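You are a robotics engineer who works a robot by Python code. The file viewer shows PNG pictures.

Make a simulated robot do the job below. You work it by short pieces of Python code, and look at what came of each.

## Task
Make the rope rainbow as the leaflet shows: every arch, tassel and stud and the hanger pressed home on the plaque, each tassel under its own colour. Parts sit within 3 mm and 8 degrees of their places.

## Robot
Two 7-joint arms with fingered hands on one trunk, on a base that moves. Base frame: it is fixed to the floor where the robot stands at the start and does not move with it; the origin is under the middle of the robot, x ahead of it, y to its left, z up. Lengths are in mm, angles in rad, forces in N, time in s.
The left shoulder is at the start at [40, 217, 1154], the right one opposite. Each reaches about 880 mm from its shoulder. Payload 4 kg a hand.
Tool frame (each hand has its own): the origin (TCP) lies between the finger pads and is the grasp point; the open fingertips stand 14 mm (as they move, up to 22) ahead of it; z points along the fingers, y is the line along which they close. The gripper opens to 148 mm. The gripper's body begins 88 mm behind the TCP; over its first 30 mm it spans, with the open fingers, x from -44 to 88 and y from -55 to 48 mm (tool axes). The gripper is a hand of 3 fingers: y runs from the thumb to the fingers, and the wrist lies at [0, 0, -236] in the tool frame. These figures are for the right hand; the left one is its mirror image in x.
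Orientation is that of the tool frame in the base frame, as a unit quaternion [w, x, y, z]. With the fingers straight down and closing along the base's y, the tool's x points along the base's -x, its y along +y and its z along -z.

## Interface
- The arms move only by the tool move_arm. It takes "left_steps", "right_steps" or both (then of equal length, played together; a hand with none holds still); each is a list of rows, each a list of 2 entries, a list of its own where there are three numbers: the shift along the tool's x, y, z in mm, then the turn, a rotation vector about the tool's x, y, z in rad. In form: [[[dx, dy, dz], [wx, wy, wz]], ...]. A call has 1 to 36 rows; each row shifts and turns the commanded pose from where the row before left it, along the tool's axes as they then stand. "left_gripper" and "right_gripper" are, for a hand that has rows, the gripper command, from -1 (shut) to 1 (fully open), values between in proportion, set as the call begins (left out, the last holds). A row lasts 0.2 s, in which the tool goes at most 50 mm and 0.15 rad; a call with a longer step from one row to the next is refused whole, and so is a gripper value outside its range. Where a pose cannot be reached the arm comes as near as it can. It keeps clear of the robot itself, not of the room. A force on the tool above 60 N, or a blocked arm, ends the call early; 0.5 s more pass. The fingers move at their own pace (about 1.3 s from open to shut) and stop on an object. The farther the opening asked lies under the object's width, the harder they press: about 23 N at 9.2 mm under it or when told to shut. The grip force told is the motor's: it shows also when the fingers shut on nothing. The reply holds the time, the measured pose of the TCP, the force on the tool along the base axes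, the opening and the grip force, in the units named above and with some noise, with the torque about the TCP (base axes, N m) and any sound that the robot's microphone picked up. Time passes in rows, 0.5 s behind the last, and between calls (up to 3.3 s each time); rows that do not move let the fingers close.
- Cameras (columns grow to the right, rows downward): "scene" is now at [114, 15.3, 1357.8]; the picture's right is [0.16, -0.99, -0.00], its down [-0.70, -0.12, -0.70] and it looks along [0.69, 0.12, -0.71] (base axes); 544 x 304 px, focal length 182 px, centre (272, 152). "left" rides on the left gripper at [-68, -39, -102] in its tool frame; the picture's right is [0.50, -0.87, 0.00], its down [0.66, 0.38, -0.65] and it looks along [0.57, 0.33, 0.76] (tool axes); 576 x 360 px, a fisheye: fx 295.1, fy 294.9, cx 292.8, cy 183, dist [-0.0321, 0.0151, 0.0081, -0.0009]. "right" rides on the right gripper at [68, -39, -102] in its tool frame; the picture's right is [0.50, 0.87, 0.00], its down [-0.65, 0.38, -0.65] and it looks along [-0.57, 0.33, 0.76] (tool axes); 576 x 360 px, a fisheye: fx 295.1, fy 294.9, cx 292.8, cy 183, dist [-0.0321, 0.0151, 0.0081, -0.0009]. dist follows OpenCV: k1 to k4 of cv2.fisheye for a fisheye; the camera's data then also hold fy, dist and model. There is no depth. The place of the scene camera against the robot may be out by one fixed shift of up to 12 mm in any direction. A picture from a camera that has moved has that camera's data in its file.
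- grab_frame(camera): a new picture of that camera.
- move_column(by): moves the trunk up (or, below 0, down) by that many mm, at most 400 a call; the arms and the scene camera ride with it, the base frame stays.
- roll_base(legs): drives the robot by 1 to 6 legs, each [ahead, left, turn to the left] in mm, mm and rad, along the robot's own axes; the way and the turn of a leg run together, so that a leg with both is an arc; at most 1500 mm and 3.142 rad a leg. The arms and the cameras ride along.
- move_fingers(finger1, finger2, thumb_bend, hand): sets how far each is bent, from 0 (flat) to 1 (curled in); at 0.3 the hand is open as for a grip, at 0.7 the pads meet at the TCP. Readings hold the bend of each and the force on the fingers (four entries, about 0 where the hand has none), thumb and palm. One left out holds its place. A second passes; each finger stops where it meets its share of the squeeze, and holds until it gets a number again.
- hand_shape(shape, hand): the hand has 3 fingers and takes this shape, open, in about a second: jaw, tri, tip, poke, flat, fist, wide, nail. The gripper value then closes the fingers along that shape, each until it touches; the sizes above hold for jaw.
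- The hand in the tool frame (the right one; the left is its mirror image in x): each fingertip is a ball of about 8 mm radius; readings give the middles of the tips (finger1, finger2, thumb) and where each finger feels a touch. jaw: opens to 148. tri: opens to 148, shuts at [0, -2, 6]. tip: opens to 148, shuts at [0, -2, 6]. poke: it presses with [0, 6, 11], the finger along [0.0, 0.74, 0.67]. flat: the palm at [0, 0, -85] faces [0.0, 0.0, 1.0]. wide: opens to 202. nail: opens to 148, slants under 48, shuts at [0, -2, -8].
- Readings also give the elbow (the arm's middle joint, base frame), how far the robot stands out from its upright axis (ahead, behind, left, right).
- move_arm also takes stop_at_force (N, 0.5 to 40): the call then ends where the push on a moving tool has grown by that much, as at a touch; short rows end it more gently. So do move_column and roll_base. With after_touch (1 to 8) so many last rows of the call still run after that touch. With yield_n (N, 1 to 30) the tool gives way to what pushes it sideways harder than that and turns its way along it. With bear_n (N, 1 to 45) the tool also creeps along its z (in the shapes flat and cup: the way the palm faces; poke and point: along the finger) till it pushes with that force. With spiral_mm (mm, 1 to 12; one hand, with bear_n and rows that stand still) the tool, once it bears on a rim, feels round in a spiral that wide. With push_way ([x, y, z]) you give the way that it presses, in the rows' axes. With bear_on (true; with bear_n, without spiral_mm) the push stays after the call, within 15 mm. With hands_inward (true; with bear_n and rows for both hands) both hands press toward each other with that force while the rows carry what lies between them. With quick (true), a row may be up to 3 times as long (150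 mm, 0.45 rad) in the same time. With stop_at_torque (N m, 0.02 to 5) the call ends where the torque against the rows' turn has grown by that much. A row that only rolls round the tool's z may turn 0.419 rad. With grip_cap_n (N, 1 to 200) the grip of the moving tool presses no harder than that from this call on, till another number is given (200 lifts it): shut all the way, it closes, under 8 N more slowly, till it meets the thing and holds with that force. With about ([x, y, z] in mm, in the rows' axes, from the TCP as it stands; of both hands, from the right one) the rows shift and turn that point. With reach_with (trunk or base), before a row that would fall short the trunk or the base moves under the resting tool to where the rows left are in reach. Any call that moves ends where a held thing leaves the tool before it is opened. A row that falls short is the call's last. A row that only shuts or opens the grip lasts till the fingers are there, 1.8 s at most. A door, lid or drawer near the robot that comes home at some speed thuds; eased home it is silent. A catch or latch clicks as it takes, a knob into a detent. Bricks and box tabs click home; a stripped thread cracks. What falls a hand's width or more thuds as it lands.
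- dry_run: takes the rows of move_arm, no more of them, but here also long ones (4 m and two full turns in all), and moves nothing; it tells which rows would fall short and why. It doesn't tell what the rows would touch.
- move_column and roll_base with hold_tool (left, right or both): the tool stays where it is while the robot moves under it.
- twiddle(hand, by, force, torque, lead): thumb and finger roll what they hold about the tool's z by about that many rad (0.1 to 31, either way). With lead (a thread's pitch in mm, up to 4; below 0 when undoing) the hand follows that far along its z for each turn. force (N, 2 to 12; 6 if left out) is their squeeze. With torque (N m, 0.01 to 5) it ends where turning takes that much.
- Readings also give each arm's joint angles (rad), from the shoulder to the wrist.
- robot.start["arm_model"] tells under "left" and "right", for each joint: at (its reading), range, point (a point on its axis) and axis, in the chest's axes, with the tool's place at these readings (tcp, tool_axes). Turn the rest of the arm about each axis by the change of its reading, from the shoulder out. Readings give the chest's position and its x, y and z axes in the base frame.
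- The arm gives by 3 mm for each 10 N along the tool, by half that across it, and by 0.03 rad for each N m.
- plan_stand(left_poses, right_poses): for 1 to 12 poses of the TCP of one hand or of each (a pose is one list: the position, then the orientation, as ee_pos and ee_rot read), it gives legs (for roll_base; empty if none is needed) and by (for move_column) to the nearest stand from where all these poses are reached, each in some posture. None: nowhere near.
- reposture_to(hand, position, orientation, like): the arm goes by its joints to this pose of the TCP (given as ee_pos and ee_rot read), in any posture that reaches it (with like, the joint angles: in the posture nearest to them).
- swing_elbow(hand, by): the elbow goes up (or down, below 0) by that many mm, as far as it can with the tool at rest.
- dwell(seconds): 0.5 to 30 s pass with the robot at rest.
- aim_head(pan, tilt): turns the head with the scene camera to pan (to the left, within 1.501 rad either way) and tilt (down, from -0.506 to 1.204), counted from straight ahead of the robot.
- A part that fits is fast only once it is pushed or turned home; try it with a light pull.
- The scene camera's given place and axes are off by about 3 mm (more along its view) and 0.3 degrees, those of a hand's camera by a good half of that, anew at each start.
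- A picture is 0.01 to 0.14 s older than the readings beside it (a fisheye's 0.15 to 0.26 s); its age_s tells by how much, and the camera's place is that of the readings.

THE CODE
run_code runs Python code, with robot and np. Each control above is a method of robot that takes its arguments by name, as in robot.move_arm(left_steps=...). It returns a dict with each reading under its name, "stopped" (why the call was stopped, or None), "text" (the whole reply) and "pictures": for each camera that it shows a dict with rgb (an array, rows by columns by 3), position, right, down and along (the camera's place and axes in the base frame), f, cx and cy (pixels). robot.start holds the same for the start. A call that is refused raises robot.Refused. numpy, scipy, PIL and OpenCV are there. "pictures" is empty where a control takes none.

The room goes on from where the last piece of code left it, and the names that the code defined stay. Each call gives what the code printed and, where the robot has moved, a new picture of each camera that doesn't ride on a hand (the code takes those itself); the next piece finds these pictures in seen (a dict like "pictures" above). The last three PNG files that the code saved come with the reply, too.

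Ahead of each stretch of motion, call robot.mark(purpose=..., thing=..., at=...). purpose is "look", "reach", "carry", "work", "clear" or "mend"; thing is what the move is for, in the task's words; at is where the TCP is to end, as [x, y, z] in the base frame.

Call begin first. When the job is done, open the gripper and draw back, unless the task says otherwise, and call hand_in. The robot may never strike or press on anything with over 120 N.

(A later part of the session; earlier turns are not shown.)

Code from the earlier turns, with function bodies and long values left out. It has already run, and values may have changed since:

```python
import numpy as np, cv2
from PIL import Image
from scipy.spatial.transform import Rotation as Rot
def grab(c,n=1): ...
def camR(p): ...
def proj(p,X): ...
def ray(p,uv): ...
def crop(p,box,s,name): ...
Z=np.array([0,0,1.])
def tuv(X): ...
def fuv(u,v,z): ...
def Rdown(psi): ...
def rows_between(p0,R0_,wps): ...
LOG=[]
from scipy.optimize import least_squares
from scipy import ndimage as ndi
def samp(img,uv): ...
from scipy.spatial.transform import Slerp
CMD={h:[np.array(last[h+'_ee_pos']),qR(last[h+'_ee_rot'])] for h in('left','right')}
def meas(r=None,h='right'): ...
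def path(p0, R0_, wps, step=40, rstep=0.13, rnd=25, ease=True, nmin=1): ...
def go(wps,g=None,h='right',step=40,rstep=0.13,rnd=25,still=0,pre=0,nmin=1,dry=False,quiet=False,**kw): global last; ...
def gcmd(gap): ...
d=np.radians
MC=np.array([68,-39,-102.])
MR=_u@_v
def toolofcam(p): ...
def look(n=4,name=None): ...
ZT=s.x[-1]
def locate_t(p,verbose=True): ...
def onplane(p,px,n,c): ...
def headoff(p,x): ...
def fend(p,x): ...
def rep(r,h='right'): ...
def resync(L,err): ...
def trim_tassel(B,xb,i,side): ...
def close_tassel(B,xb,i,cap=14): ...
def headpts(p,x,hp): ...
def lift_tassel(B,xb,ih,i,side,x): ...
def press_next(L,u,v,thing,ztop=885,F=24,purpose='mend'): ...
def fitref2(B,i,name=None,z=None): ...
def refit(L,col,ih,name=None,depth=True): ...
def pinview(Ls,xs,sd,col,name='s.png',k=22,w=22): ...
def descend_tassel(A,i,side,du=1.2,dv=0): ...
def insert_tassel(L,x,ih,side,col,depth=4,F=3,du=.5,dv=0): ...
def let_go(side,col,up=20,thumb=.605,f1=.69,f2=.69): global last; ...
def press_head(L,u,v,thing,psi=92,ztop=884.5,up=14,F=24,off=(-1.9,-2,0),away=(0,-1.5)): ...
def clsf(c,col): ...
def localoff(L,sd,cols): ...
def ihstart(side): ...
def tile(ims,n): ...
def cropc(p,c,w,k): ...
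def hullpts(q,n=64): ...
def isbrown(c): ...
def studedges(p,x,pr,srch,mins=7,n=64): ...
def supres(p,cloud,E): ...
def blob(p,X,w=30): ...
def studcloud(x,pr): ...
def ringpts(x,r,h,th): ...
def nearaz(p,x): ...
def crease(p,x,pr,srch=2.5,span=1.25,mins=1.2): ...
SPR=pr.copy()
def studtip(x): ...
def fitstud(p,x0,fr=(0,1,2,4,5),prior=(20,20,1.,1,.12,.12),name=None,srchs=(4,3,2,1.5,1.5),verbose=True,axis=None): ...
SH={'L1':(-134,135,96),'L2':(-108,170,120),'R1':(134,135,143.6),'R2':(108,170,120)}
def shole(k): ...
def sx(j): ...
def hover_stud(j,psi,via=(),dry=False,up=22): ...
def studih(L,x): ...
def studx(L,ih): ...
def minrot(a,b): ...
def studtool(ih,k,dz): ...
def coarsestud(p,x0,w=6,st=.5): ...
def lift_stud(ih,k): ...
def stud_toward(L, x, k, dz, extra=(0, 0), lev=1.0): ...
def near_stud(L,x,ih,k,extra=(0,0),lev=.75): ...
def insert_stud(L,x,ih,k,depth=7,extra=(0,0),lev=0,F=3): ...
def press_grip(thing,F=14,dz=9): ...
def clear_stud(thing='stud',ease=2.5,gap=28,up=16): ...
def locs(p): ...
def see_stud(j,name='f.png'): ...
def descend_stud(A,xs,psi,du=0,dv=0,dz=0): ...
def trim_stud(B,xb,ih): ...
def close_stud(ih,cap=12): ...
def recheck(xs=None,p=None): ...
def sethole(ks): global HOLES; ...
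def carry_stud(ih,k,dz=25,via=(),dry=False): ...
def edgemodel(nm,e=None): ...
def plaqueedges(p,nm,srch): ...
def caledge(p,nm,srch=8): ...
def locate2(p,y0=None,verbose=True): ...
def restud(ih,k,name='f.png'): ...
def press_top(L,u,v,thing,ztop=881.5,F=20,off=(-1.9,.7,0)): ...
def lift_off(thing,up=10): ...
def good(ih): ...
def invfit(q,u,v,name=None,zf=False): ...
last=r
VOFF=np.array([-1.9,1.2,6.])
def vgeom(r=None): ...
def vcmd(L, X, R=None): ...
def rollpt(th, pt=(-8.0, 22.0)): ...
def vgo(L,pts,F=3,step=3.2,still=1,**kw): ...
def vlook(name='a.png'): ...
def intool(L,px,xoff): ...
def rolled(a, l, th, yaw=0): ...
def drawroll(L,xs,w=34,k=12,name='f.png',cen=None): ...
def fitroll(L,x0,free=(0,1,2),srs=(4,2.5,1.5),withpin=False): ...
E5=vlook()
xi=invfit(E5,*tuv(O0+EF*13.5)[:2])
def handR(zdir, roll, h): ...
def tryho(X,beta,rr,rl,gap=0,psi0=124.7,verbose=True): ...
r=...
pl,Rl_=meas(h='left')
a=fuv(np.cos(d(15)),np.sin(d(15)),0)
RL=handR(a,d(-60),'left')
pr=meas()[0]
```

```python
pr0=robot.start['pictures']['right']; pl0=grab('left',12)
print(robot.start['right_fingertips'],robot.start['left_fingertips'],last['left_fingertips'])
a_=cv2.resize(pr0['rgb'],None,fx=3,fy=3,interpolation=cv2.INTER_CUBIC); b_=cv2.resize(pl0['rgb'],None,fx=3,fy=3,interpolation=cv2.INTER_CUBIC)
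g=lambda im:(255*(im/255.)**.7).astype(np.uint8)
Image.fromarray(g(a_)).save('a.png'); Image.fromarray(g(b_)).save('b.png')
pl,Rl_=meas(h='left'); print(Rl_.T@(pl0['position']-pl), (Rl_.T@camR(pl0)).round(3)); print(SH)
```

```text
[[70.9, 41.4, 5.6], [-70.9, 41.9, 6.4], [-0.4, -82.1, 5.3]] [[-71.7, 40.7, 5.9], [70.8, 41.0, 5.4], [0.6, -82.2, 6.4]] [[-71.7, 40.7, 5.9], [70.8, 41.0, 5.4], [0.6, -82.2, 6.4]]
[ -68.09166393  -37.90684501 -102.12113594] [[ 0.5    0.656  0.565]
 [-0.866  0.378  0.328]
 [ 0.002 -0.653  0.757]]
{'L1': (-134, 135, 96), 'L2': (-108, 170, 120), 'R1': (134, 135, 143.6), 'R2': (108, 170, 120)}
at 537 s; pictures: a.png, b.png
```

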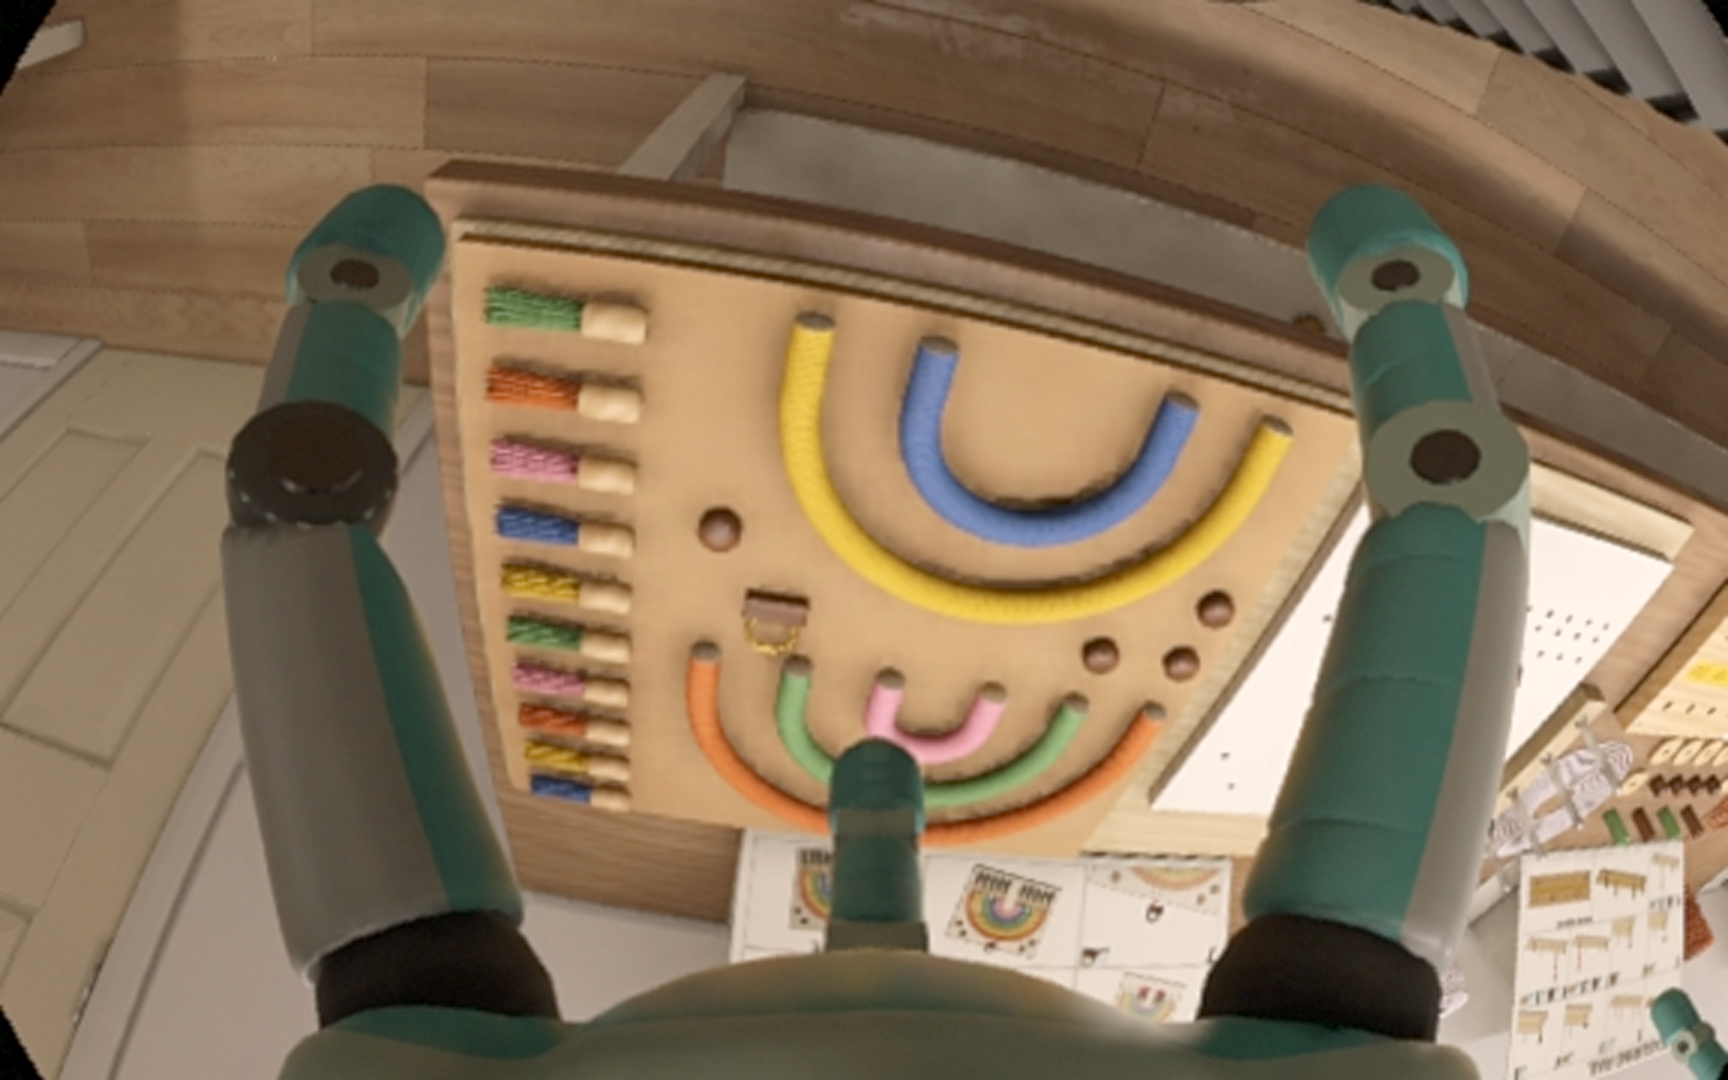

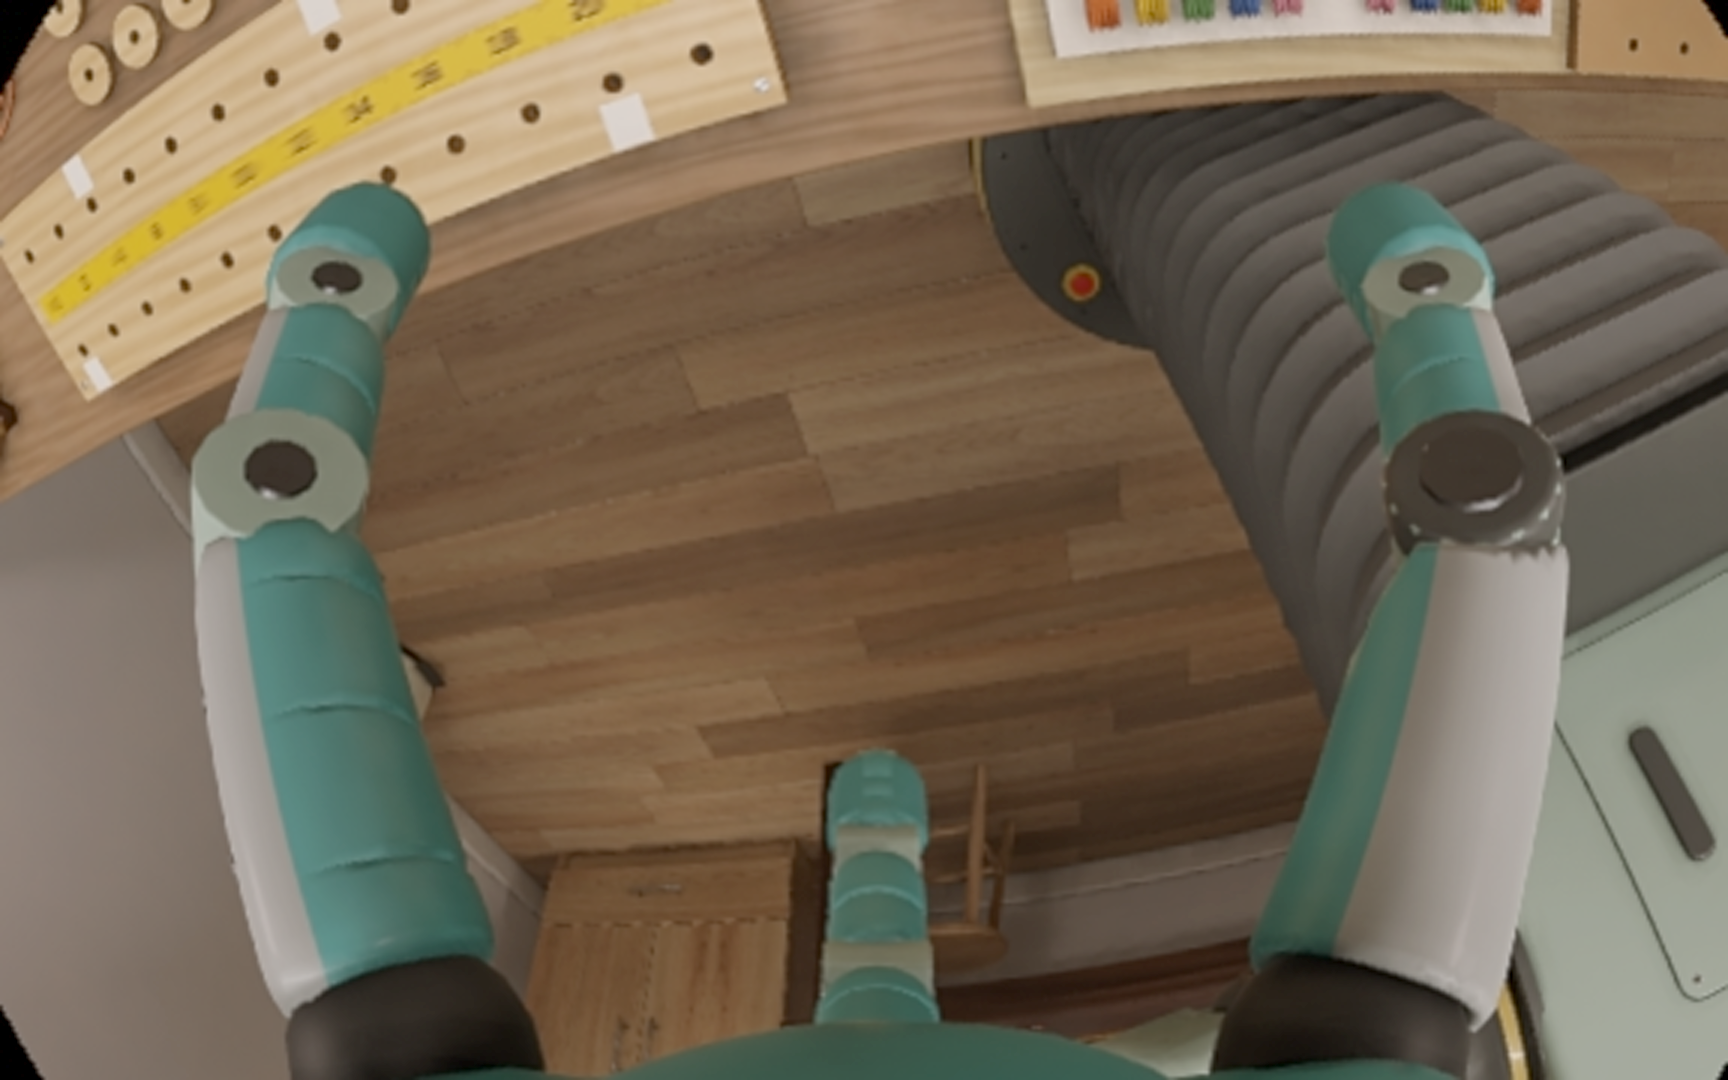

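```python
def camray(px):  # camera-frame ray of a pixel given in the 3x pictures
    q=dict(pr0); q.update(position=np.zeros(3),right=np.array([1.,0,0]),down=np.array([0,1.,0]),along=np.array([0,0,1.])); return ray(q,(np.array(px,float)+.5)/3-.5)[0],q
MIR=np.diag([-1.,1,1]); MRL=MIR@MR@np.diag([-1.,1,1]); MCL=MIR@MC
def feat(px,n,off):  # point of the right hand (true tool frame) on the plane n.x=off
    o=MC-VOFF; dd=MR@camray(px)[0]; return o+dd*(off-o@n)/(dd@n)
nT=np.array([1.,0,0]); n1=np.array([.5,-.866,0]); n2=np.array([.866,-.5,0])
F=[(feat((354,274),nT,9),(1424,277)),(feat((1396,275),n1,9),(337,278)),(feat((312,456),nT,10.5),(1471,472)),(feat((1445,456),n1,10),(280,469)),(feat((877,738),n2,-80),(878,749))]
for f_,_ in F: print(f_.round(1))
q=camray((0,0))[1]
def rs(y):
    Rm=Rot.from_rotvec(y[3:]).as_matrix()@MRL
    return np.r_[np.concatenate([(proj(q,((MIR@X-MCL+y[:3])@Rm)[None])[0]-((np.array(px)+.5)/3-.5)) for X,px in F])/.4,y[3:]/.003]
s=least_squares(rs,np.zeros(6)); VOFFL=s.x[:3]; print('left virtual offset',VOFFL.round(2),s.x[3:].round(4),(s.fun[:10]*.4).round(2))
pl,Rl_=meas(h='left'); a=fuv(np.cos(d(15)),np.sin(d(15)),0); RL=handR(a,d(-60),'left'); X=fuv(110,620,945)
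for psi in (120,):
  for tgt_ in ((-75.9,736,862),(-75.9,736,895),(28.8,570.8,858)):
    print(tgt_,robot.dry_run(left_steps=rows_between(pl,Rl_,[(X-a*250,RL),(fuv(*tgt_)+Z*40,Rdown(d(psi))),(fuv(*tgt_),Rdown(d(psi)))]))['text'][:330].replace('\n',' | '))
```

```text
[  9.  -79.1 -17.7]
[ 72.4  31.4 -17.3]
[ 10.5 -66.3 -50.2]
[ 62.7  24.7 -49.7]
[-69.4  39.7  13.3]
left virtual offset [0.17 0.9  1.33] [-0.0016  0.0005 -0.0017] [-0.36  0.14  0.24 -0.17  0.19 -0.15 -0.21  0.2   0.16  0.03]
(-75.9, 736, 862) left hand would fall short: row 3 (row 3: joint 2 at its end (1 is at the shoulder); short by 30.0 mm and 0.0 rad; the last pose is in reach with the trunk moved by -50.0 mm; with reach_with the robot looks for a place from which the rows are in reach) | left fingertips at the last pose, as now bent (base frame): [[693.0, 377.0, 8
(-75.9, 736, 895) every row is in reach | left fingertips at the last pose, as now bent (base frame): [[693.0, 377.0, 891.0], [597.0, 272.0, 890.0], [736.0, 242.0, 891.0]]
(28.8, 570.8, 858) every row is in reach | left fingertips at the last pose, as now bent (base frame): [[568.0, 227.0, 853.0], [472.0, 122.0, 853.0], [611.0, 92.0, 853.0]]
at 537 s; pictures: scene
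```

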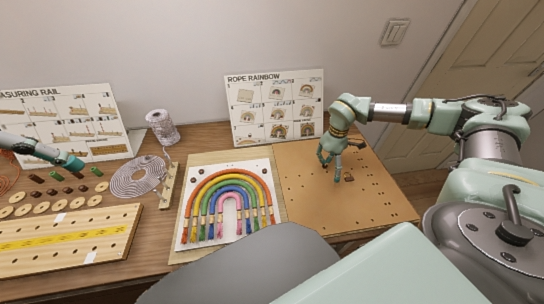

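```python
S1=xi[:2]+[.4,.4]; RG=Rdown(d(105)); CH=np.array([-1.9,1.2,0])
def gripcmd(L,S,z):
    tp,Rt=toolofcam(L); c,Rc=L['cmd']; return c+(fuv(*S,z)-RG@CH-tp),RG@Rt.T@Rc
P,R=gripcmd(E5,S1,ZT+20.8)
robot.mark(purpose='mend',thing='stud',at=P.tolist())
c,Rc=CMD['right']
r=go([(np.r_[P[:2],c[2]],R),(P+Z*12,R)],g=gcmd(36),pre=1,step=6,rstep=.1,rnd=3,still=2); print(r['right_bend'])
G0=locate_t(look(8,'a.png')); xi=invfit(G0,*S1,'f.png')
tp,Rt=toolofcam(G0); print('chuck',tuv(tp+Rt@CH).round(2))
```

```text
t=539.5 stop= uvz=[190.7 687.6 870.5] psi=105.0 zax=[-0.    -0.002 -1.   ] F=[-0.1  1.2  0.9] gap=35.7 grip=0.0 ff=[0.1, 0.0, 0.0, 0.1, 0.0, 0.0] tips=[[22.8, 13.7, 5.5], [-21.5, 13.6, 6.1], [0.6, -25.9, 6.4]]  []
[0.6, 0.61, 0.6]
cam-tool [190.9 687.6 872.2] -meas [0.2 0.  1.7] -cmd [-1.1  1.7  0.5] rot-cmd [-0.004   0.0026  0.0046]
tray holes 7 shift [-1.49 -1.07 -0.79] sd [0.22 0.26 0.27] rms px 0.82
inv stud [188.01 688.01 850.83] n 63 rms 0.33
chuck [187.9  688.29 871.46]
at 540 s; pictures: scene, a.png, f.png
```

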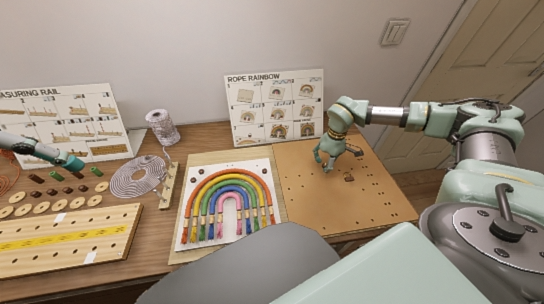

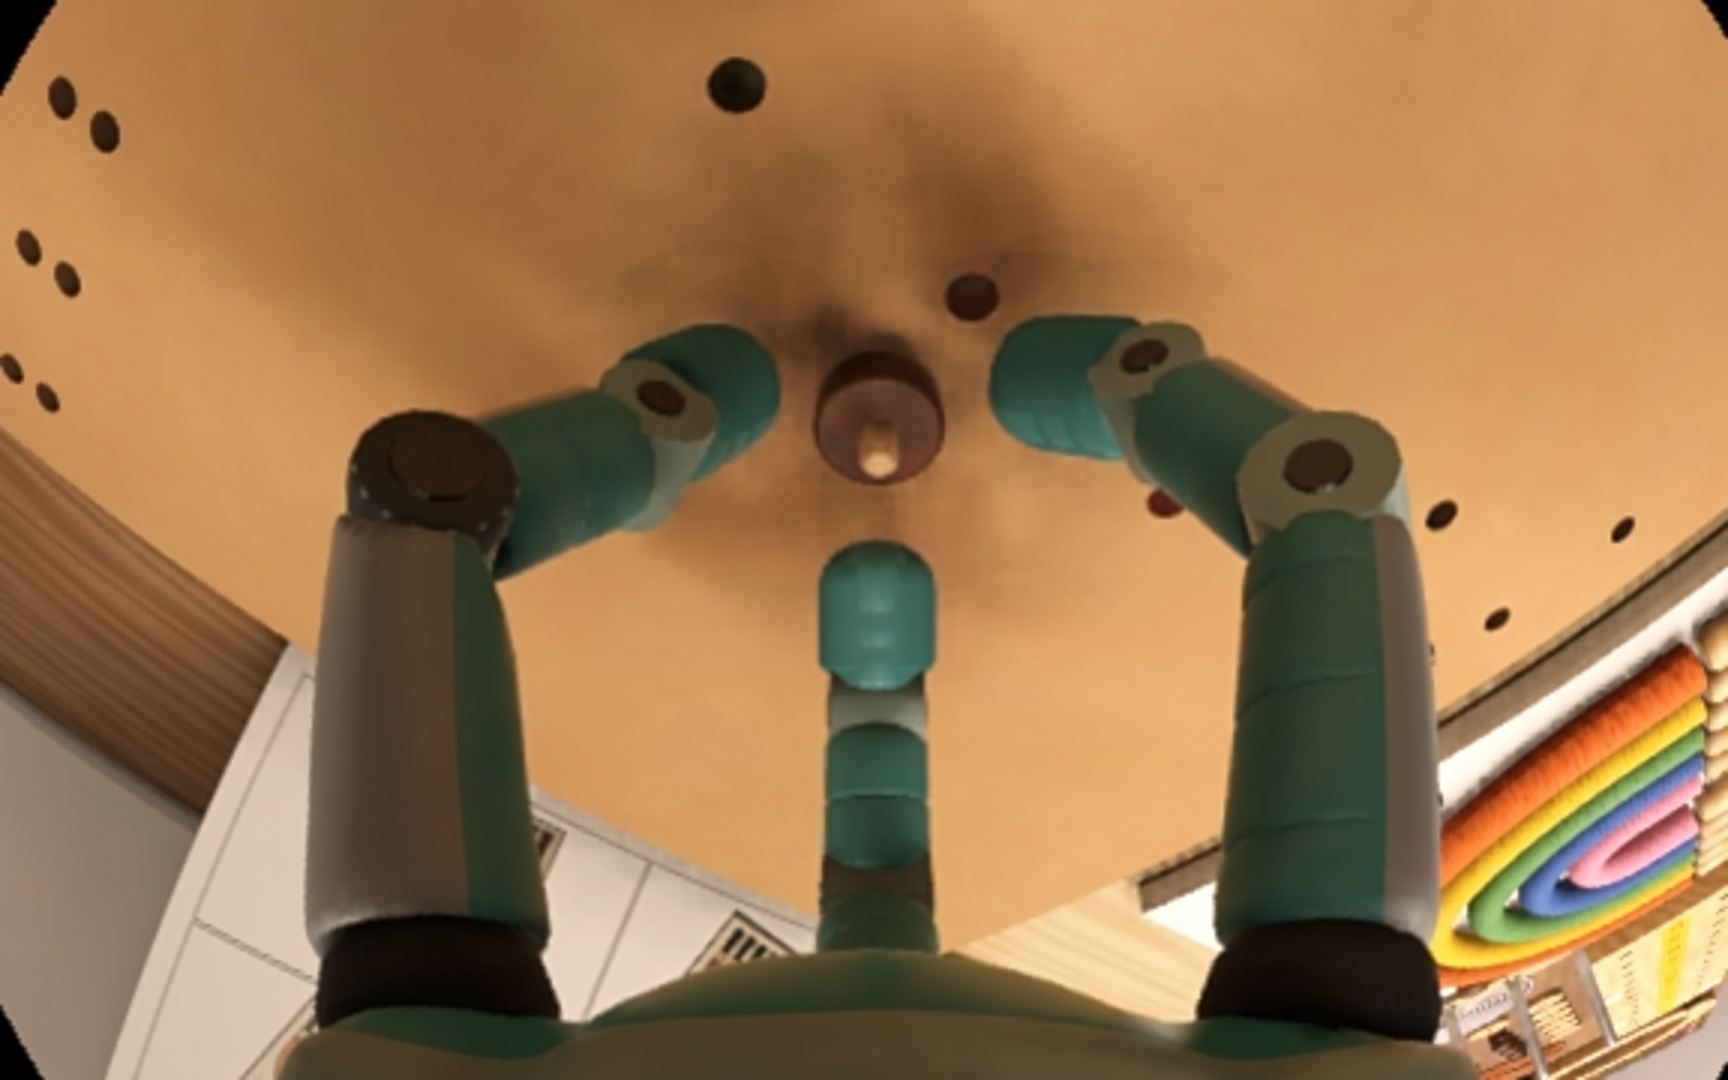

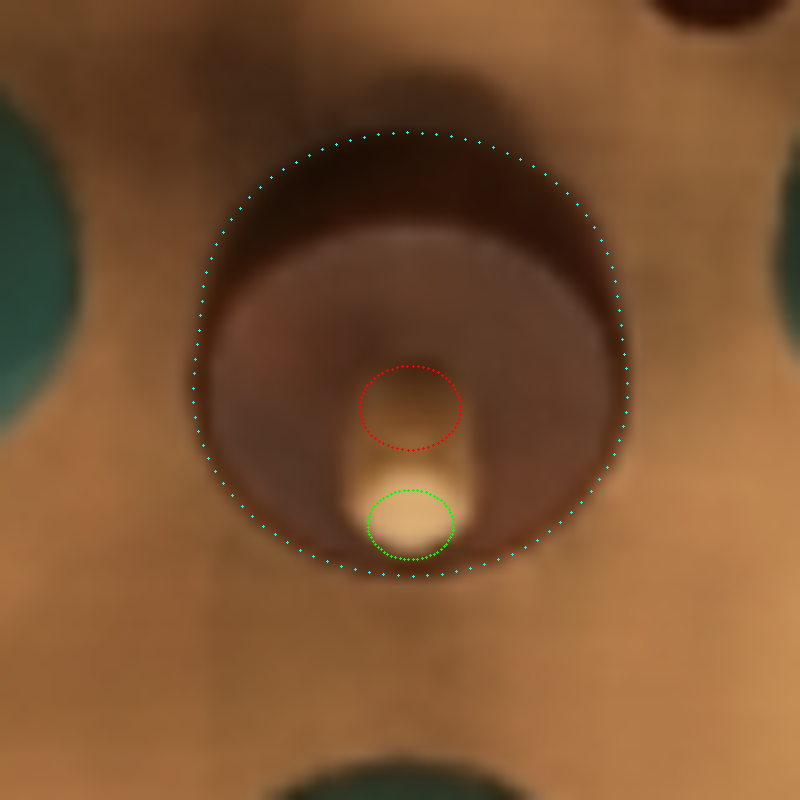

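```python
S1=xi[:2]+[.3,-.2]
P,R=gripcmd(G0,S1,ZT+20.6)
r=go([(P,R)],step=4.5,still=1,stop_at_force=4)
if r['stopped']: CMD['right'][1]=R
G1=locate_t(look(8)); xi=invfit(G1,*S1); tp,Rt=toolofcam(G1); e=tuv(tp+Rt@CH)-[*xi[:2],ZT]; print('chuck rel',e.round(2),last.get('right_touch'))
if np.linalg.norm(e[:2])<1.8 and e[2]<21.8:
    close_stud(None,cap=15)
    G2=locate_t(look(8,'a.png')); xi=invfit(G2,*S1,'f.png'); tp,Rt=toolofcam(G2); print('chuck rel',(tuv(tp+Rt@CH)-[*xi[:2],ZT]).round(2))
```

```text
t=540.8 stop= uvz=[189.9 686.9 857.7] psi=105.0 zax=[ 0.002 -0.002 -1.   ] F=[-0.5  0.8 -0.8] gap=36.0 grip=0.1 ff=[0.0, 0.0, 0.1, 0.1, 0.0, 0.0] tips=[[23.6, 13.2, 5.4], [-21.5, 13.6, 6.1], [0.6, -25.9, 6.4]]  []
cam-tool [191.6 688.3 858.9] -meas [1.7 1.4 1.2] -cmd [-0.7  2.9 -0.6] rot-cmd [-0.004   0.0059  0.0018]
tray holes 5 shift [-2.1  -2.98  1.24] sd [0.38 0.28 0.45] rms px 0.9
inv stud [188.11 688.   850.83] n 59 rms 0.43
chuck rel [ 0.27 -0.61 21.49] None
t=542.7 stop= uvz=[189.9 686.8 857.7] psi=105.0 zax=[ 0.002 -0.002 -1.   ] F=[ 0.1  0.7 -0.3] gap=17.4 grip=14.8 ff=[13.0, 13.2, 0.1, 0.0, 12.9, 0.0] tips=[[15.2, 9.7, 5.1], [-12.6, 7.6, 4.5], [0.1, -15.3, 4.9]]  []
[[9.7, 5.9, 5.0], [-8.0, 4.5, 6.6], [-0.1, -10.3, 5.2]] [0.65, 0.66, 0.65]
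cam-tool [191.7 688.1 858.8] -meas [1.8 1.3 1.1] -cmd [-0.7  2.7 -0.6] rot-cmd [-0.0043  0.0059  0.002 ]
tray holes 4 shift [-2.06 -2.28 -0.99] sd [0.36 0.21 0.39] rms px 0.83
inv stud [187.96 687.12 850.83] n 26 rms 0.53
chuck rel [ 0.64  0.96 19.25]
at 543 s; pictures: scene, a.png, f.png
```

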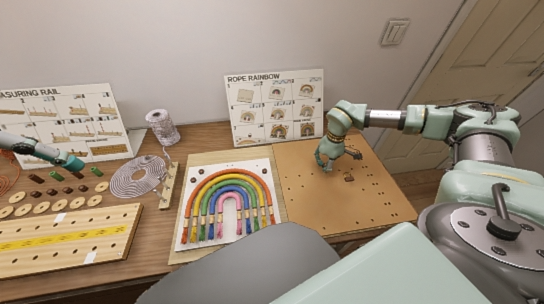

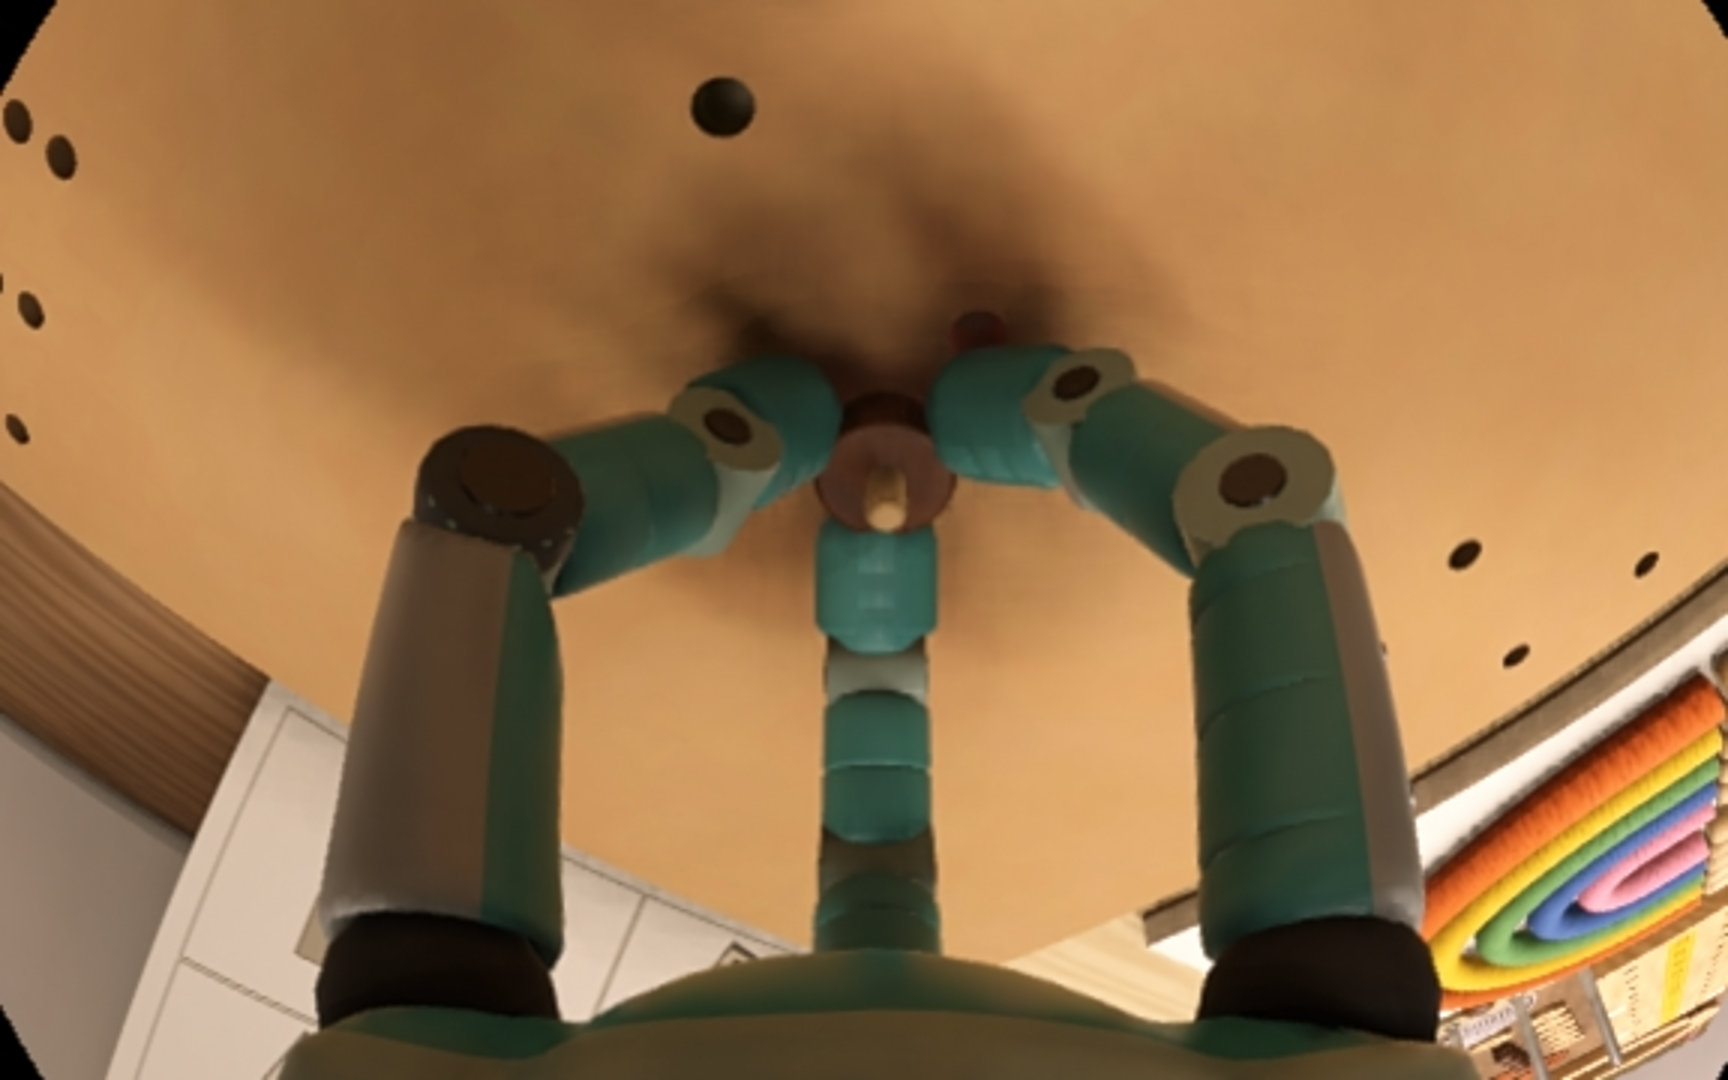

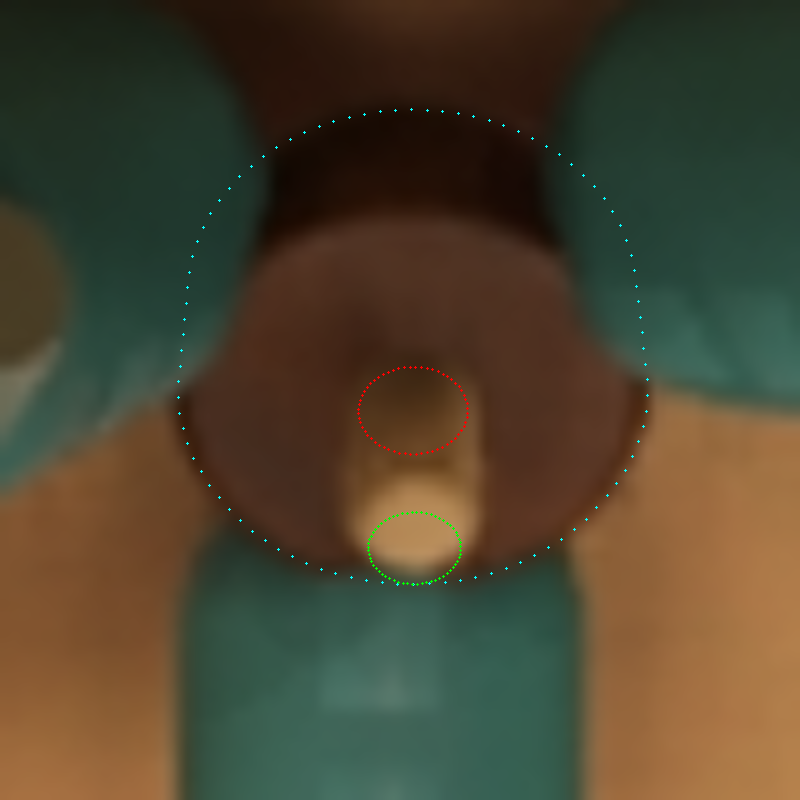

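```python
def go2(wr,wl,gr=None,gl=None,step=40,rstep=.12,rnd=25,still=2,dry=False,**kw):
    global last
    n=max(len(path(*CMD[h],w,step,rstep,rnd)) for h,w in (('right',wr),('left',wl))); a={}; ends={}
    for h,w,g in (('right',wr,gr),('left',wl,gl)):
        pts=path(*CMD[h],w,step,rstep,rnd,nmin=n); pts+=[pts[-1]]*still; a[h+'_steps']=rows_between(*CMD[h],pts); ends[h]=pts[-1]
        if g is not None and not dry: a[h+'_gripper']=float(g)
    if dry: print(n,robot.dry_run(**a)['text'][:600]); return a
    r=robot.move_arm(**a,**kw); last=r; LOG.append(r)
    for h in ends: CMD[h]=list(meas(r,h)) if r['stopped'] else [ends[h][0].copy(),ends[h][1].copy()]; rep(r,h)
    return r
print('left cmd vs meas',(CMD['left'][0]-meas(h='left')[0]).round(1),Rot.from_matrix(CMD['left'][1]@meas(h='left')[1].T).as_rotvec().round(4))
AX=fuv(np.cos(d(15)),np.sin(d(15)),0); XH=fuv(85,612,942)
RRh=handR(-AX,d(-120),'right'); RLh=handR(AX,d(-60),'left')
c,Rc=CMD['right']; cl,Rcl=CMD['left']
sl=Slerp([0,1],Rot.from_matrix([Rcl,RLh]))
WR=[(c+Z*30,Rc),(XH,RRh)]
WL=[(XH-AX*150+Z*45,sl(.88).as_matrix()),(XH-AX*95,RLh),(XH-AX*58,RLh)]
a_=go2(WR,WL,dry=True,rstep=.1)
print(np.round([np.linalg.norm(r_[0]) for r_ in a_['right_steps']],0)); print(np.round([np.linalg.norm(r_[0]) for r_ in a_['left_steps']],0))
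print([ (r_['clock'],r_['right_finger_gap'],r_['right_grip_force']) for r_ in LOG if 11<r_.get('right_grip_force',0)<13 and r_['right_finger_gap']>8][-14:])
```

```text
left cmd vs meas [-1.5  0.8 -0.3] [-0.0031  0.0032 -0.0019]
18 every row is in reach
left fingertips at the last pose, as now bent (base frame): [[641.0, 189.0, 903.0], [521.0, 112.0, 902.0], [580.0, 150.0, 1025.0]]
right fingertips at the last pose, as now bent (base frame): [[594.0, 102.0, 950.0], [617.0, 118.0, 948.0], [606.0, 111.0, 926.0]]
[18. 15.  9.  9.  9.  9.  9.  9.  9.  9.  9.  9.  9.  9.  9.  9.  9.  4.  0.  0.]
[16. 32. 32. 32. 32. 32. 32. 32. 32. 32. 32. 32. 32. 32. 34. 37. 36. 19.  0.  0.]
[(472.5, 19.7, 11.7), (473.8, 19.6, 11.8), (477.8, 19.6, 12.0), (479.2, 19.6, 12.4), (481.2, 19.6, 12.0), (482.6, 19.6, 12.1), (497.1, 17.7, 11.4), (498.3, 18.0, 11.7), (500.5, 18.0, 12.1), (501.7, 17.7, 11.5), (504.4, 17.7, 11.6), (505.6, 18.1, 11.6), (516.1, 20.6, 11.9), (517.5, 20.6, 11.5)]
at 543 s; pictures: scene
```

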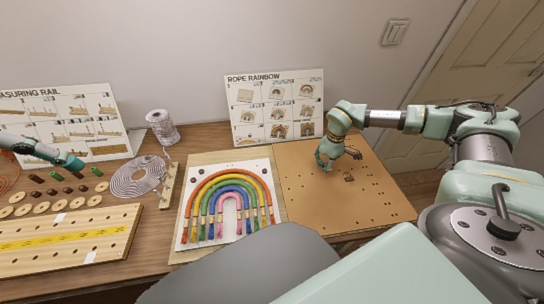

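```python
robot.mark(purpose='mend',thing='stud',at=XH.tolist())
WR=[(c+Z*12,Rdown(d(105))@Rdown(d(105)).T@Rc),(c+Z*32,Slerp([0,1],Rot.from_matrix([Rc,RRh]))(.12).as_matrix()),(XH,RRh)]
r=go2(WR,WL,gl=gcmd(50),step=30,rstep=.085,rnd=15,still=3)
print(r.get('right_touch'),tuv(r['left_elbow']).round(0),tuv(r['right_elbow']).round(0))
HR=look(8,'a.png'); HL=grab('left',8); crop(HL,(0,0,576,360),3,'b.png')
```

```text
t=548.5 stop= uvz=[ 84.8 614.  941.2] psi=192.6 zax=[-0.966 -0.258 -0.   ] F=[-0.7  0.3  0. ] gap=17.5 grip=15.0 ff=[13.7, 12.9, 0.0, 0.1, 13.1, 0.1] tips=[[14.8, 8.0, 5.5], [-13.0, 8.0, 5.6], [0.1, -15.3, 4.9]]  []
t=548.5 stop= uvz=[ 27.9 597.5 942.8] psi=88.6 zax=[ 0.966  0.258 -0.001] F=[-0.3 -0.1 -0.4] gap=49.0 grip=0.0 ff=[0.1, 0.0, 0.0, 0.0, 0.1, 0.1] tips=[[-28.9, 17.5, 5.8], [29.5, 16.6, 5.7], [0.3, -33.2, 5.8]]  []
[[10.6, 7.3, 5.6], [-8.4, 5.4, 5.3], [-0.3, -10.0, 4.7]] [-379.  321.  922.] [ 389.  467. 1117.]
cam-tool [ 84.9 615.2 940.9] -meas [ 0.1  1.2 -0.3] -cmd [-0.1  3.2 -1.1] rot-cmd [0.0017 0.0029 0.0002]
at 548 s; pictures: scene, a.png, b.png
```

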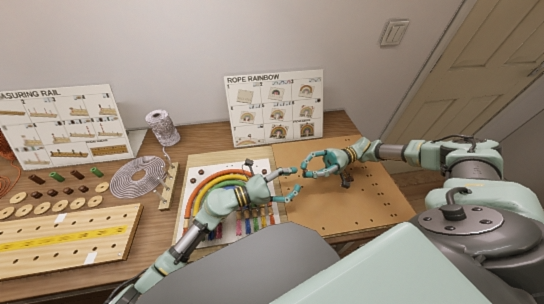

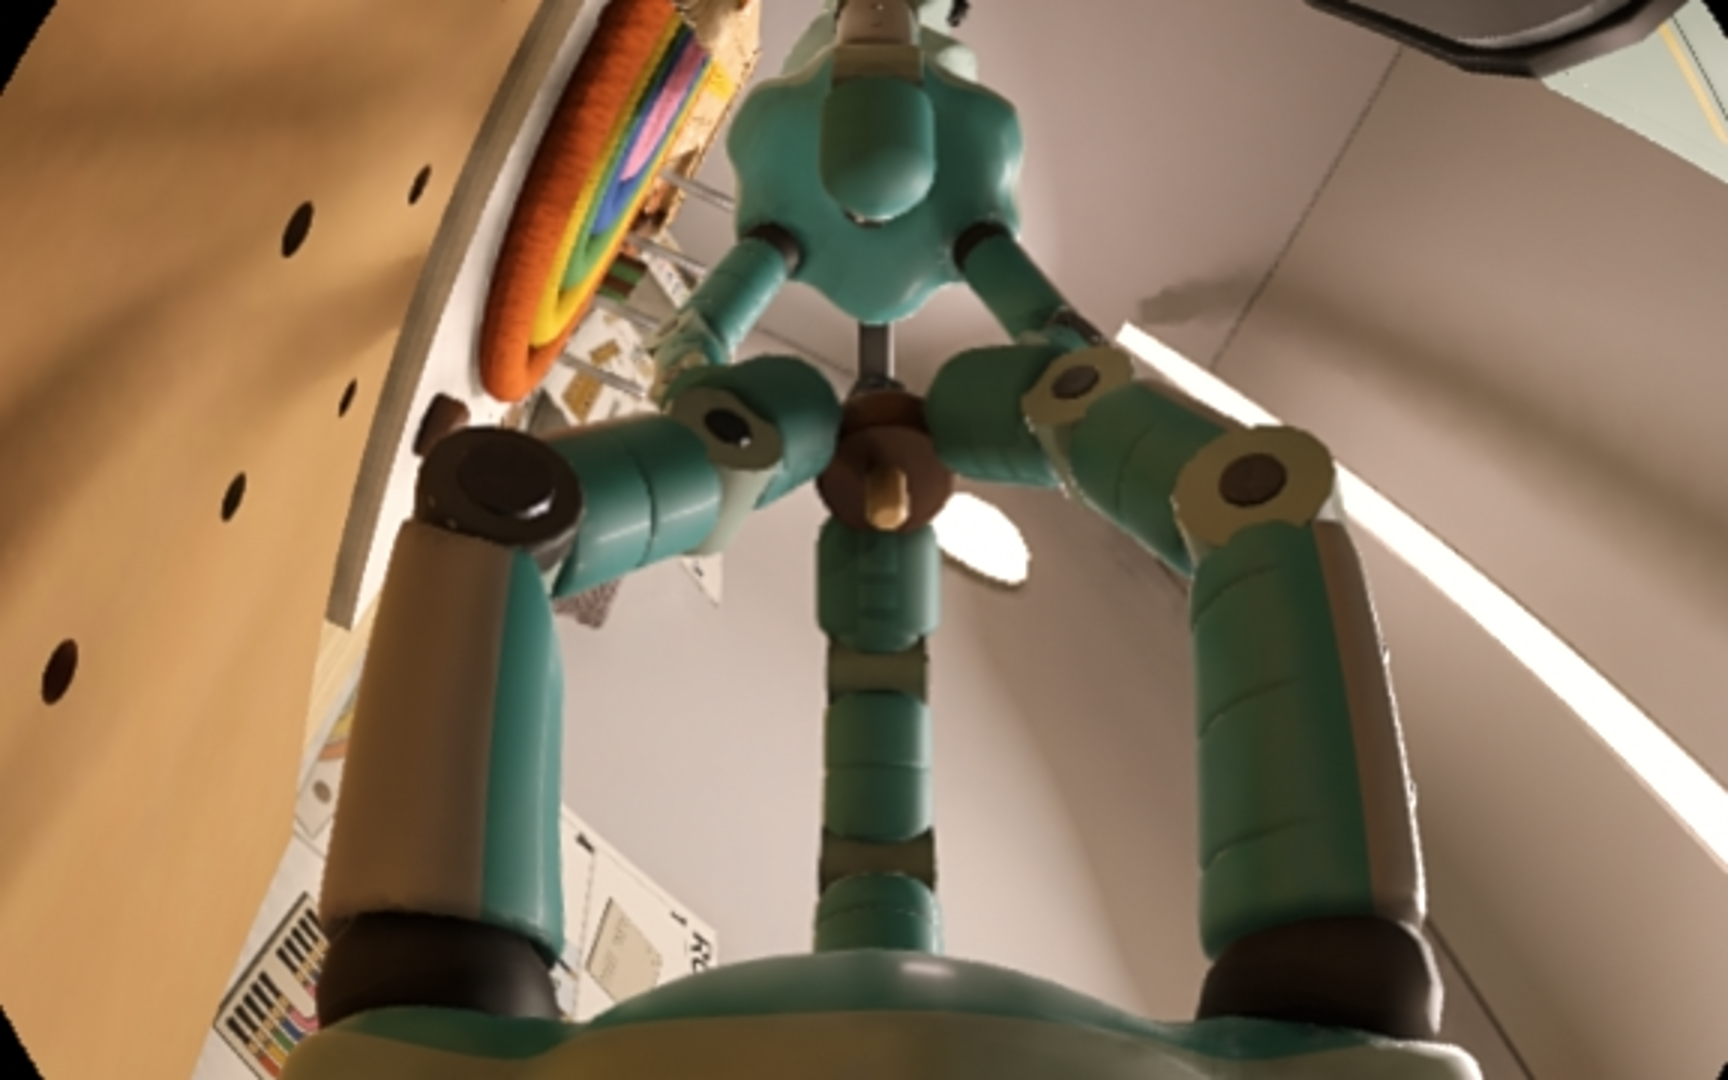

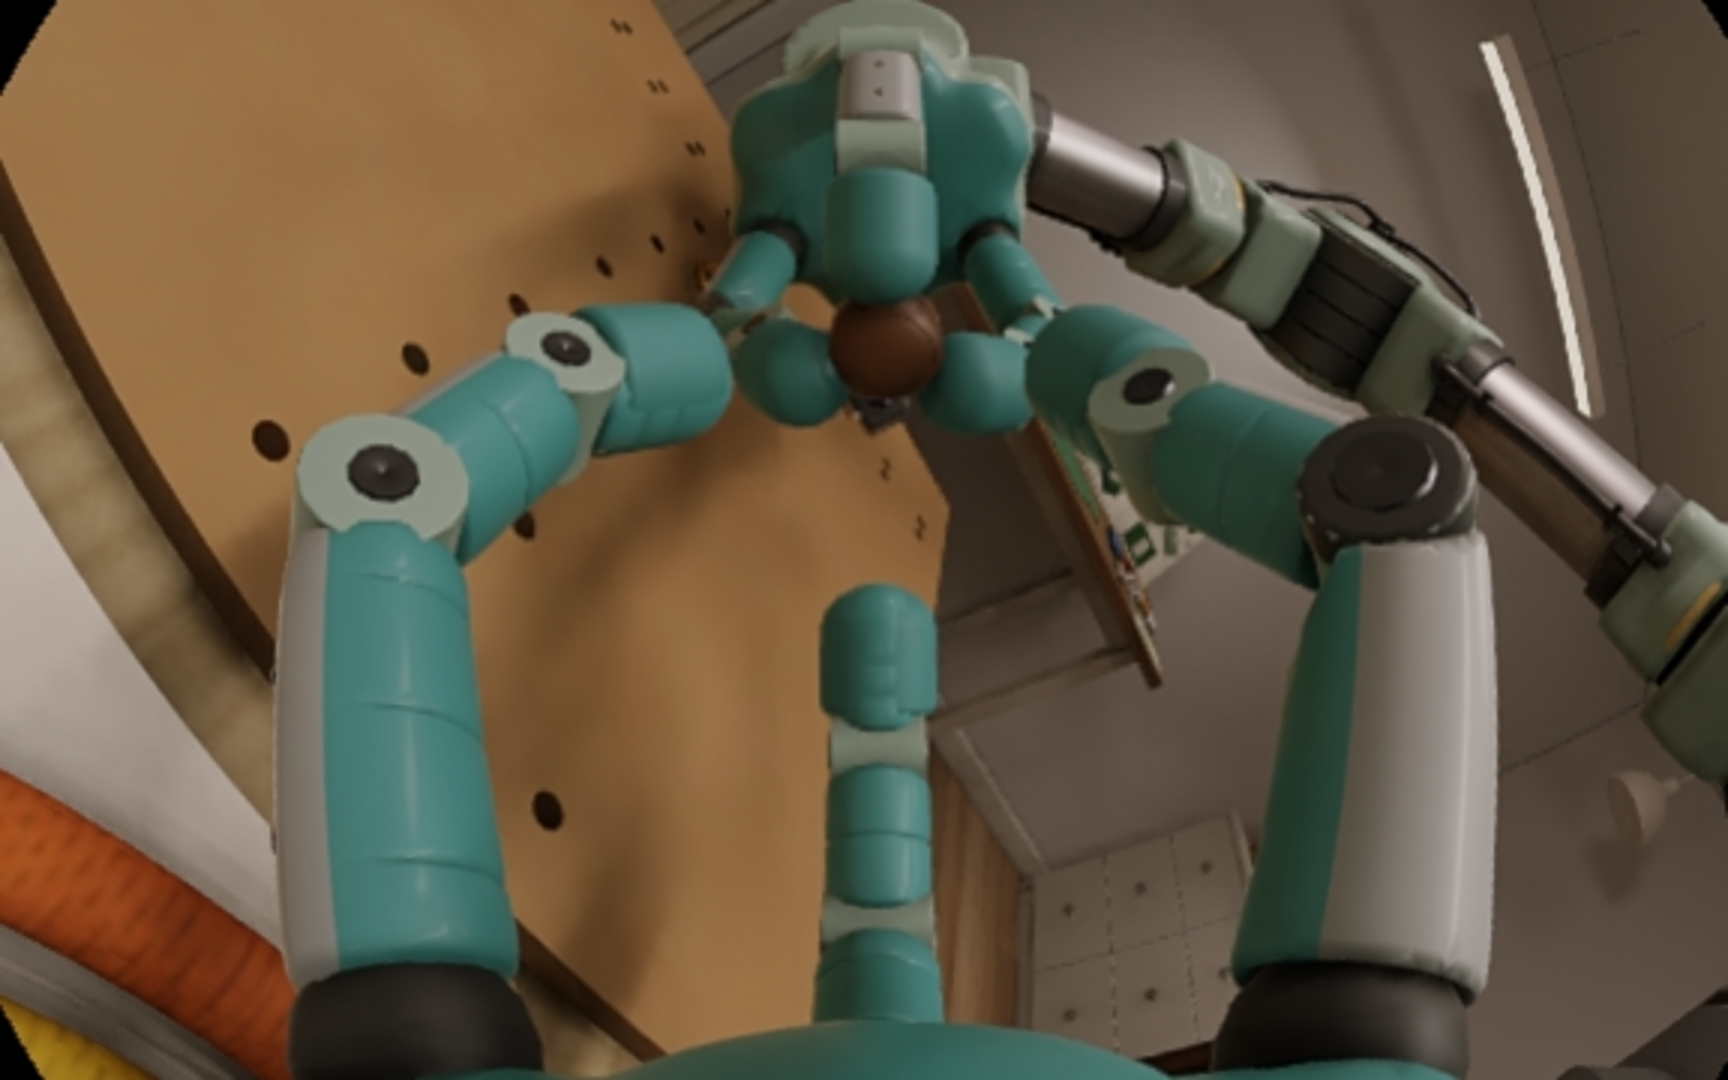

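```python
def ltool(p): R=camR(p)@MRL.T; return p['position']-R@MCL,R
SPD=SPR.copy(); 
def toolcloud(tp,Rt,o,ax):
    # stud with its flat face's middle at o, dome along ax (both in the tool frame)
    Rb=minrot(np.array([0,0,1.]),Rt@np.array(ax,float)); cl=(studcloud([0,0,0,0,0,0],SPD))@Rb.T
    return tp+Rt@o+cl
def fitintool(p,tool,o0,ax=(0,0,-1.),sd=3,name=None,srs=(5,3,2,1.5)):
    tp,Rt=tool(p); o=np.array(o0,float)
    for sr in srs:
        S,N=hullpts(proj(p,toolcloud(tp,Rt,o,ax)),96); img=p['rgb'].astype(float); ts=np.arange(-sr-1.5,sr+1.51,.25); E=[];Nn=[]
        for s_,n_ in zip(S,N):
            pr=samp(img,s_+ts[:,None]*n_); g=np.linalg.norm(ndi.gaussian_filter1d(np.log(pr+12),1.6,axis=0,order=1),axis=1)
            br=np.array([isbrown(pr[max(k-6,0)]) for k in range(len(ts))]); g=g*br; k=6+g[6:-6].argmax()
            if k in(6,len(ts)-7) or g[k]<.035: continue
            g2=np.linalg.norm(ndi.gaussian_filter1d(pr,1.5,axis=0,order=1),axis=1); w=np.clip(g2[k-5:k+6]-.5*g2[k-5:k+6].max(),0,None)
            E.append(s_+n_*(ts[k-5:k+6]@w/w.sum())); Nn.append(n_)
        E=np.array(E); Nn=np.array(Nn)
        def rs(y):
            e=((proj(p,toolcloud(tp,Rt,y,ax))@Nn.T).max(0)-(E*Nn).sum(1))/.3
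            return np.r_[e,(y-o0)/sd]
        s=least_squares(rs,o,loss='cauchy'); o=s.x
    print('in tool',o.round(2),'n',len(E),'med',(np.median(abs(s.fun[:-3]))*.3).round(2))
    if name:
        im,f=cropc(p,proj(p,(tp+Rt@(o+np.array(ax)*6))[None])[0],40,11); im=(255*(im/255.)**.7).astype(np.uint8)
        for q in hullpts(proj(p,toolcloud(tp,Rt,o,ax)),96)[0]: cv2.circle(im,f(q),1,(0,255,255),-1)
        for q in E: cv2.circle(im,f(q),2,(255,0,0),-1)
        Image.fromarray(im).save(name)
    return o
def kin():
    # the stud's flat face as the right arm's readings put it, in the left hand's (virtual) frame
    tr,Rr=toolofcam(HR); tl,Rl=ltool(HL); X=tr+Rr@np.array([.4,.3,2.6]); print('rel rot',np.degrees(Rot.from_matrix((Rl.T@Rr)@(RLh.T@RRh).T).as_rotvec()).round(2)); return Rl.T@(X-tl)+VOFFL,Rl.T@Rr[:,2]
o_,ax_=kin(); print('by the arms',o_.round(2),ax_.round(3))
oL=fitintool(HL,ltool,o_,ax_,name='f.png')
```

```text
rel rot [0.13 0.02 0.2 ]
by the arms [-2.57  2.24 58.49] [-0.     0.002 -1.   ]
in tool [ 0.4  -0.88 55.74] n 71 med 0.14
at 548 s; pictures: f.png
```

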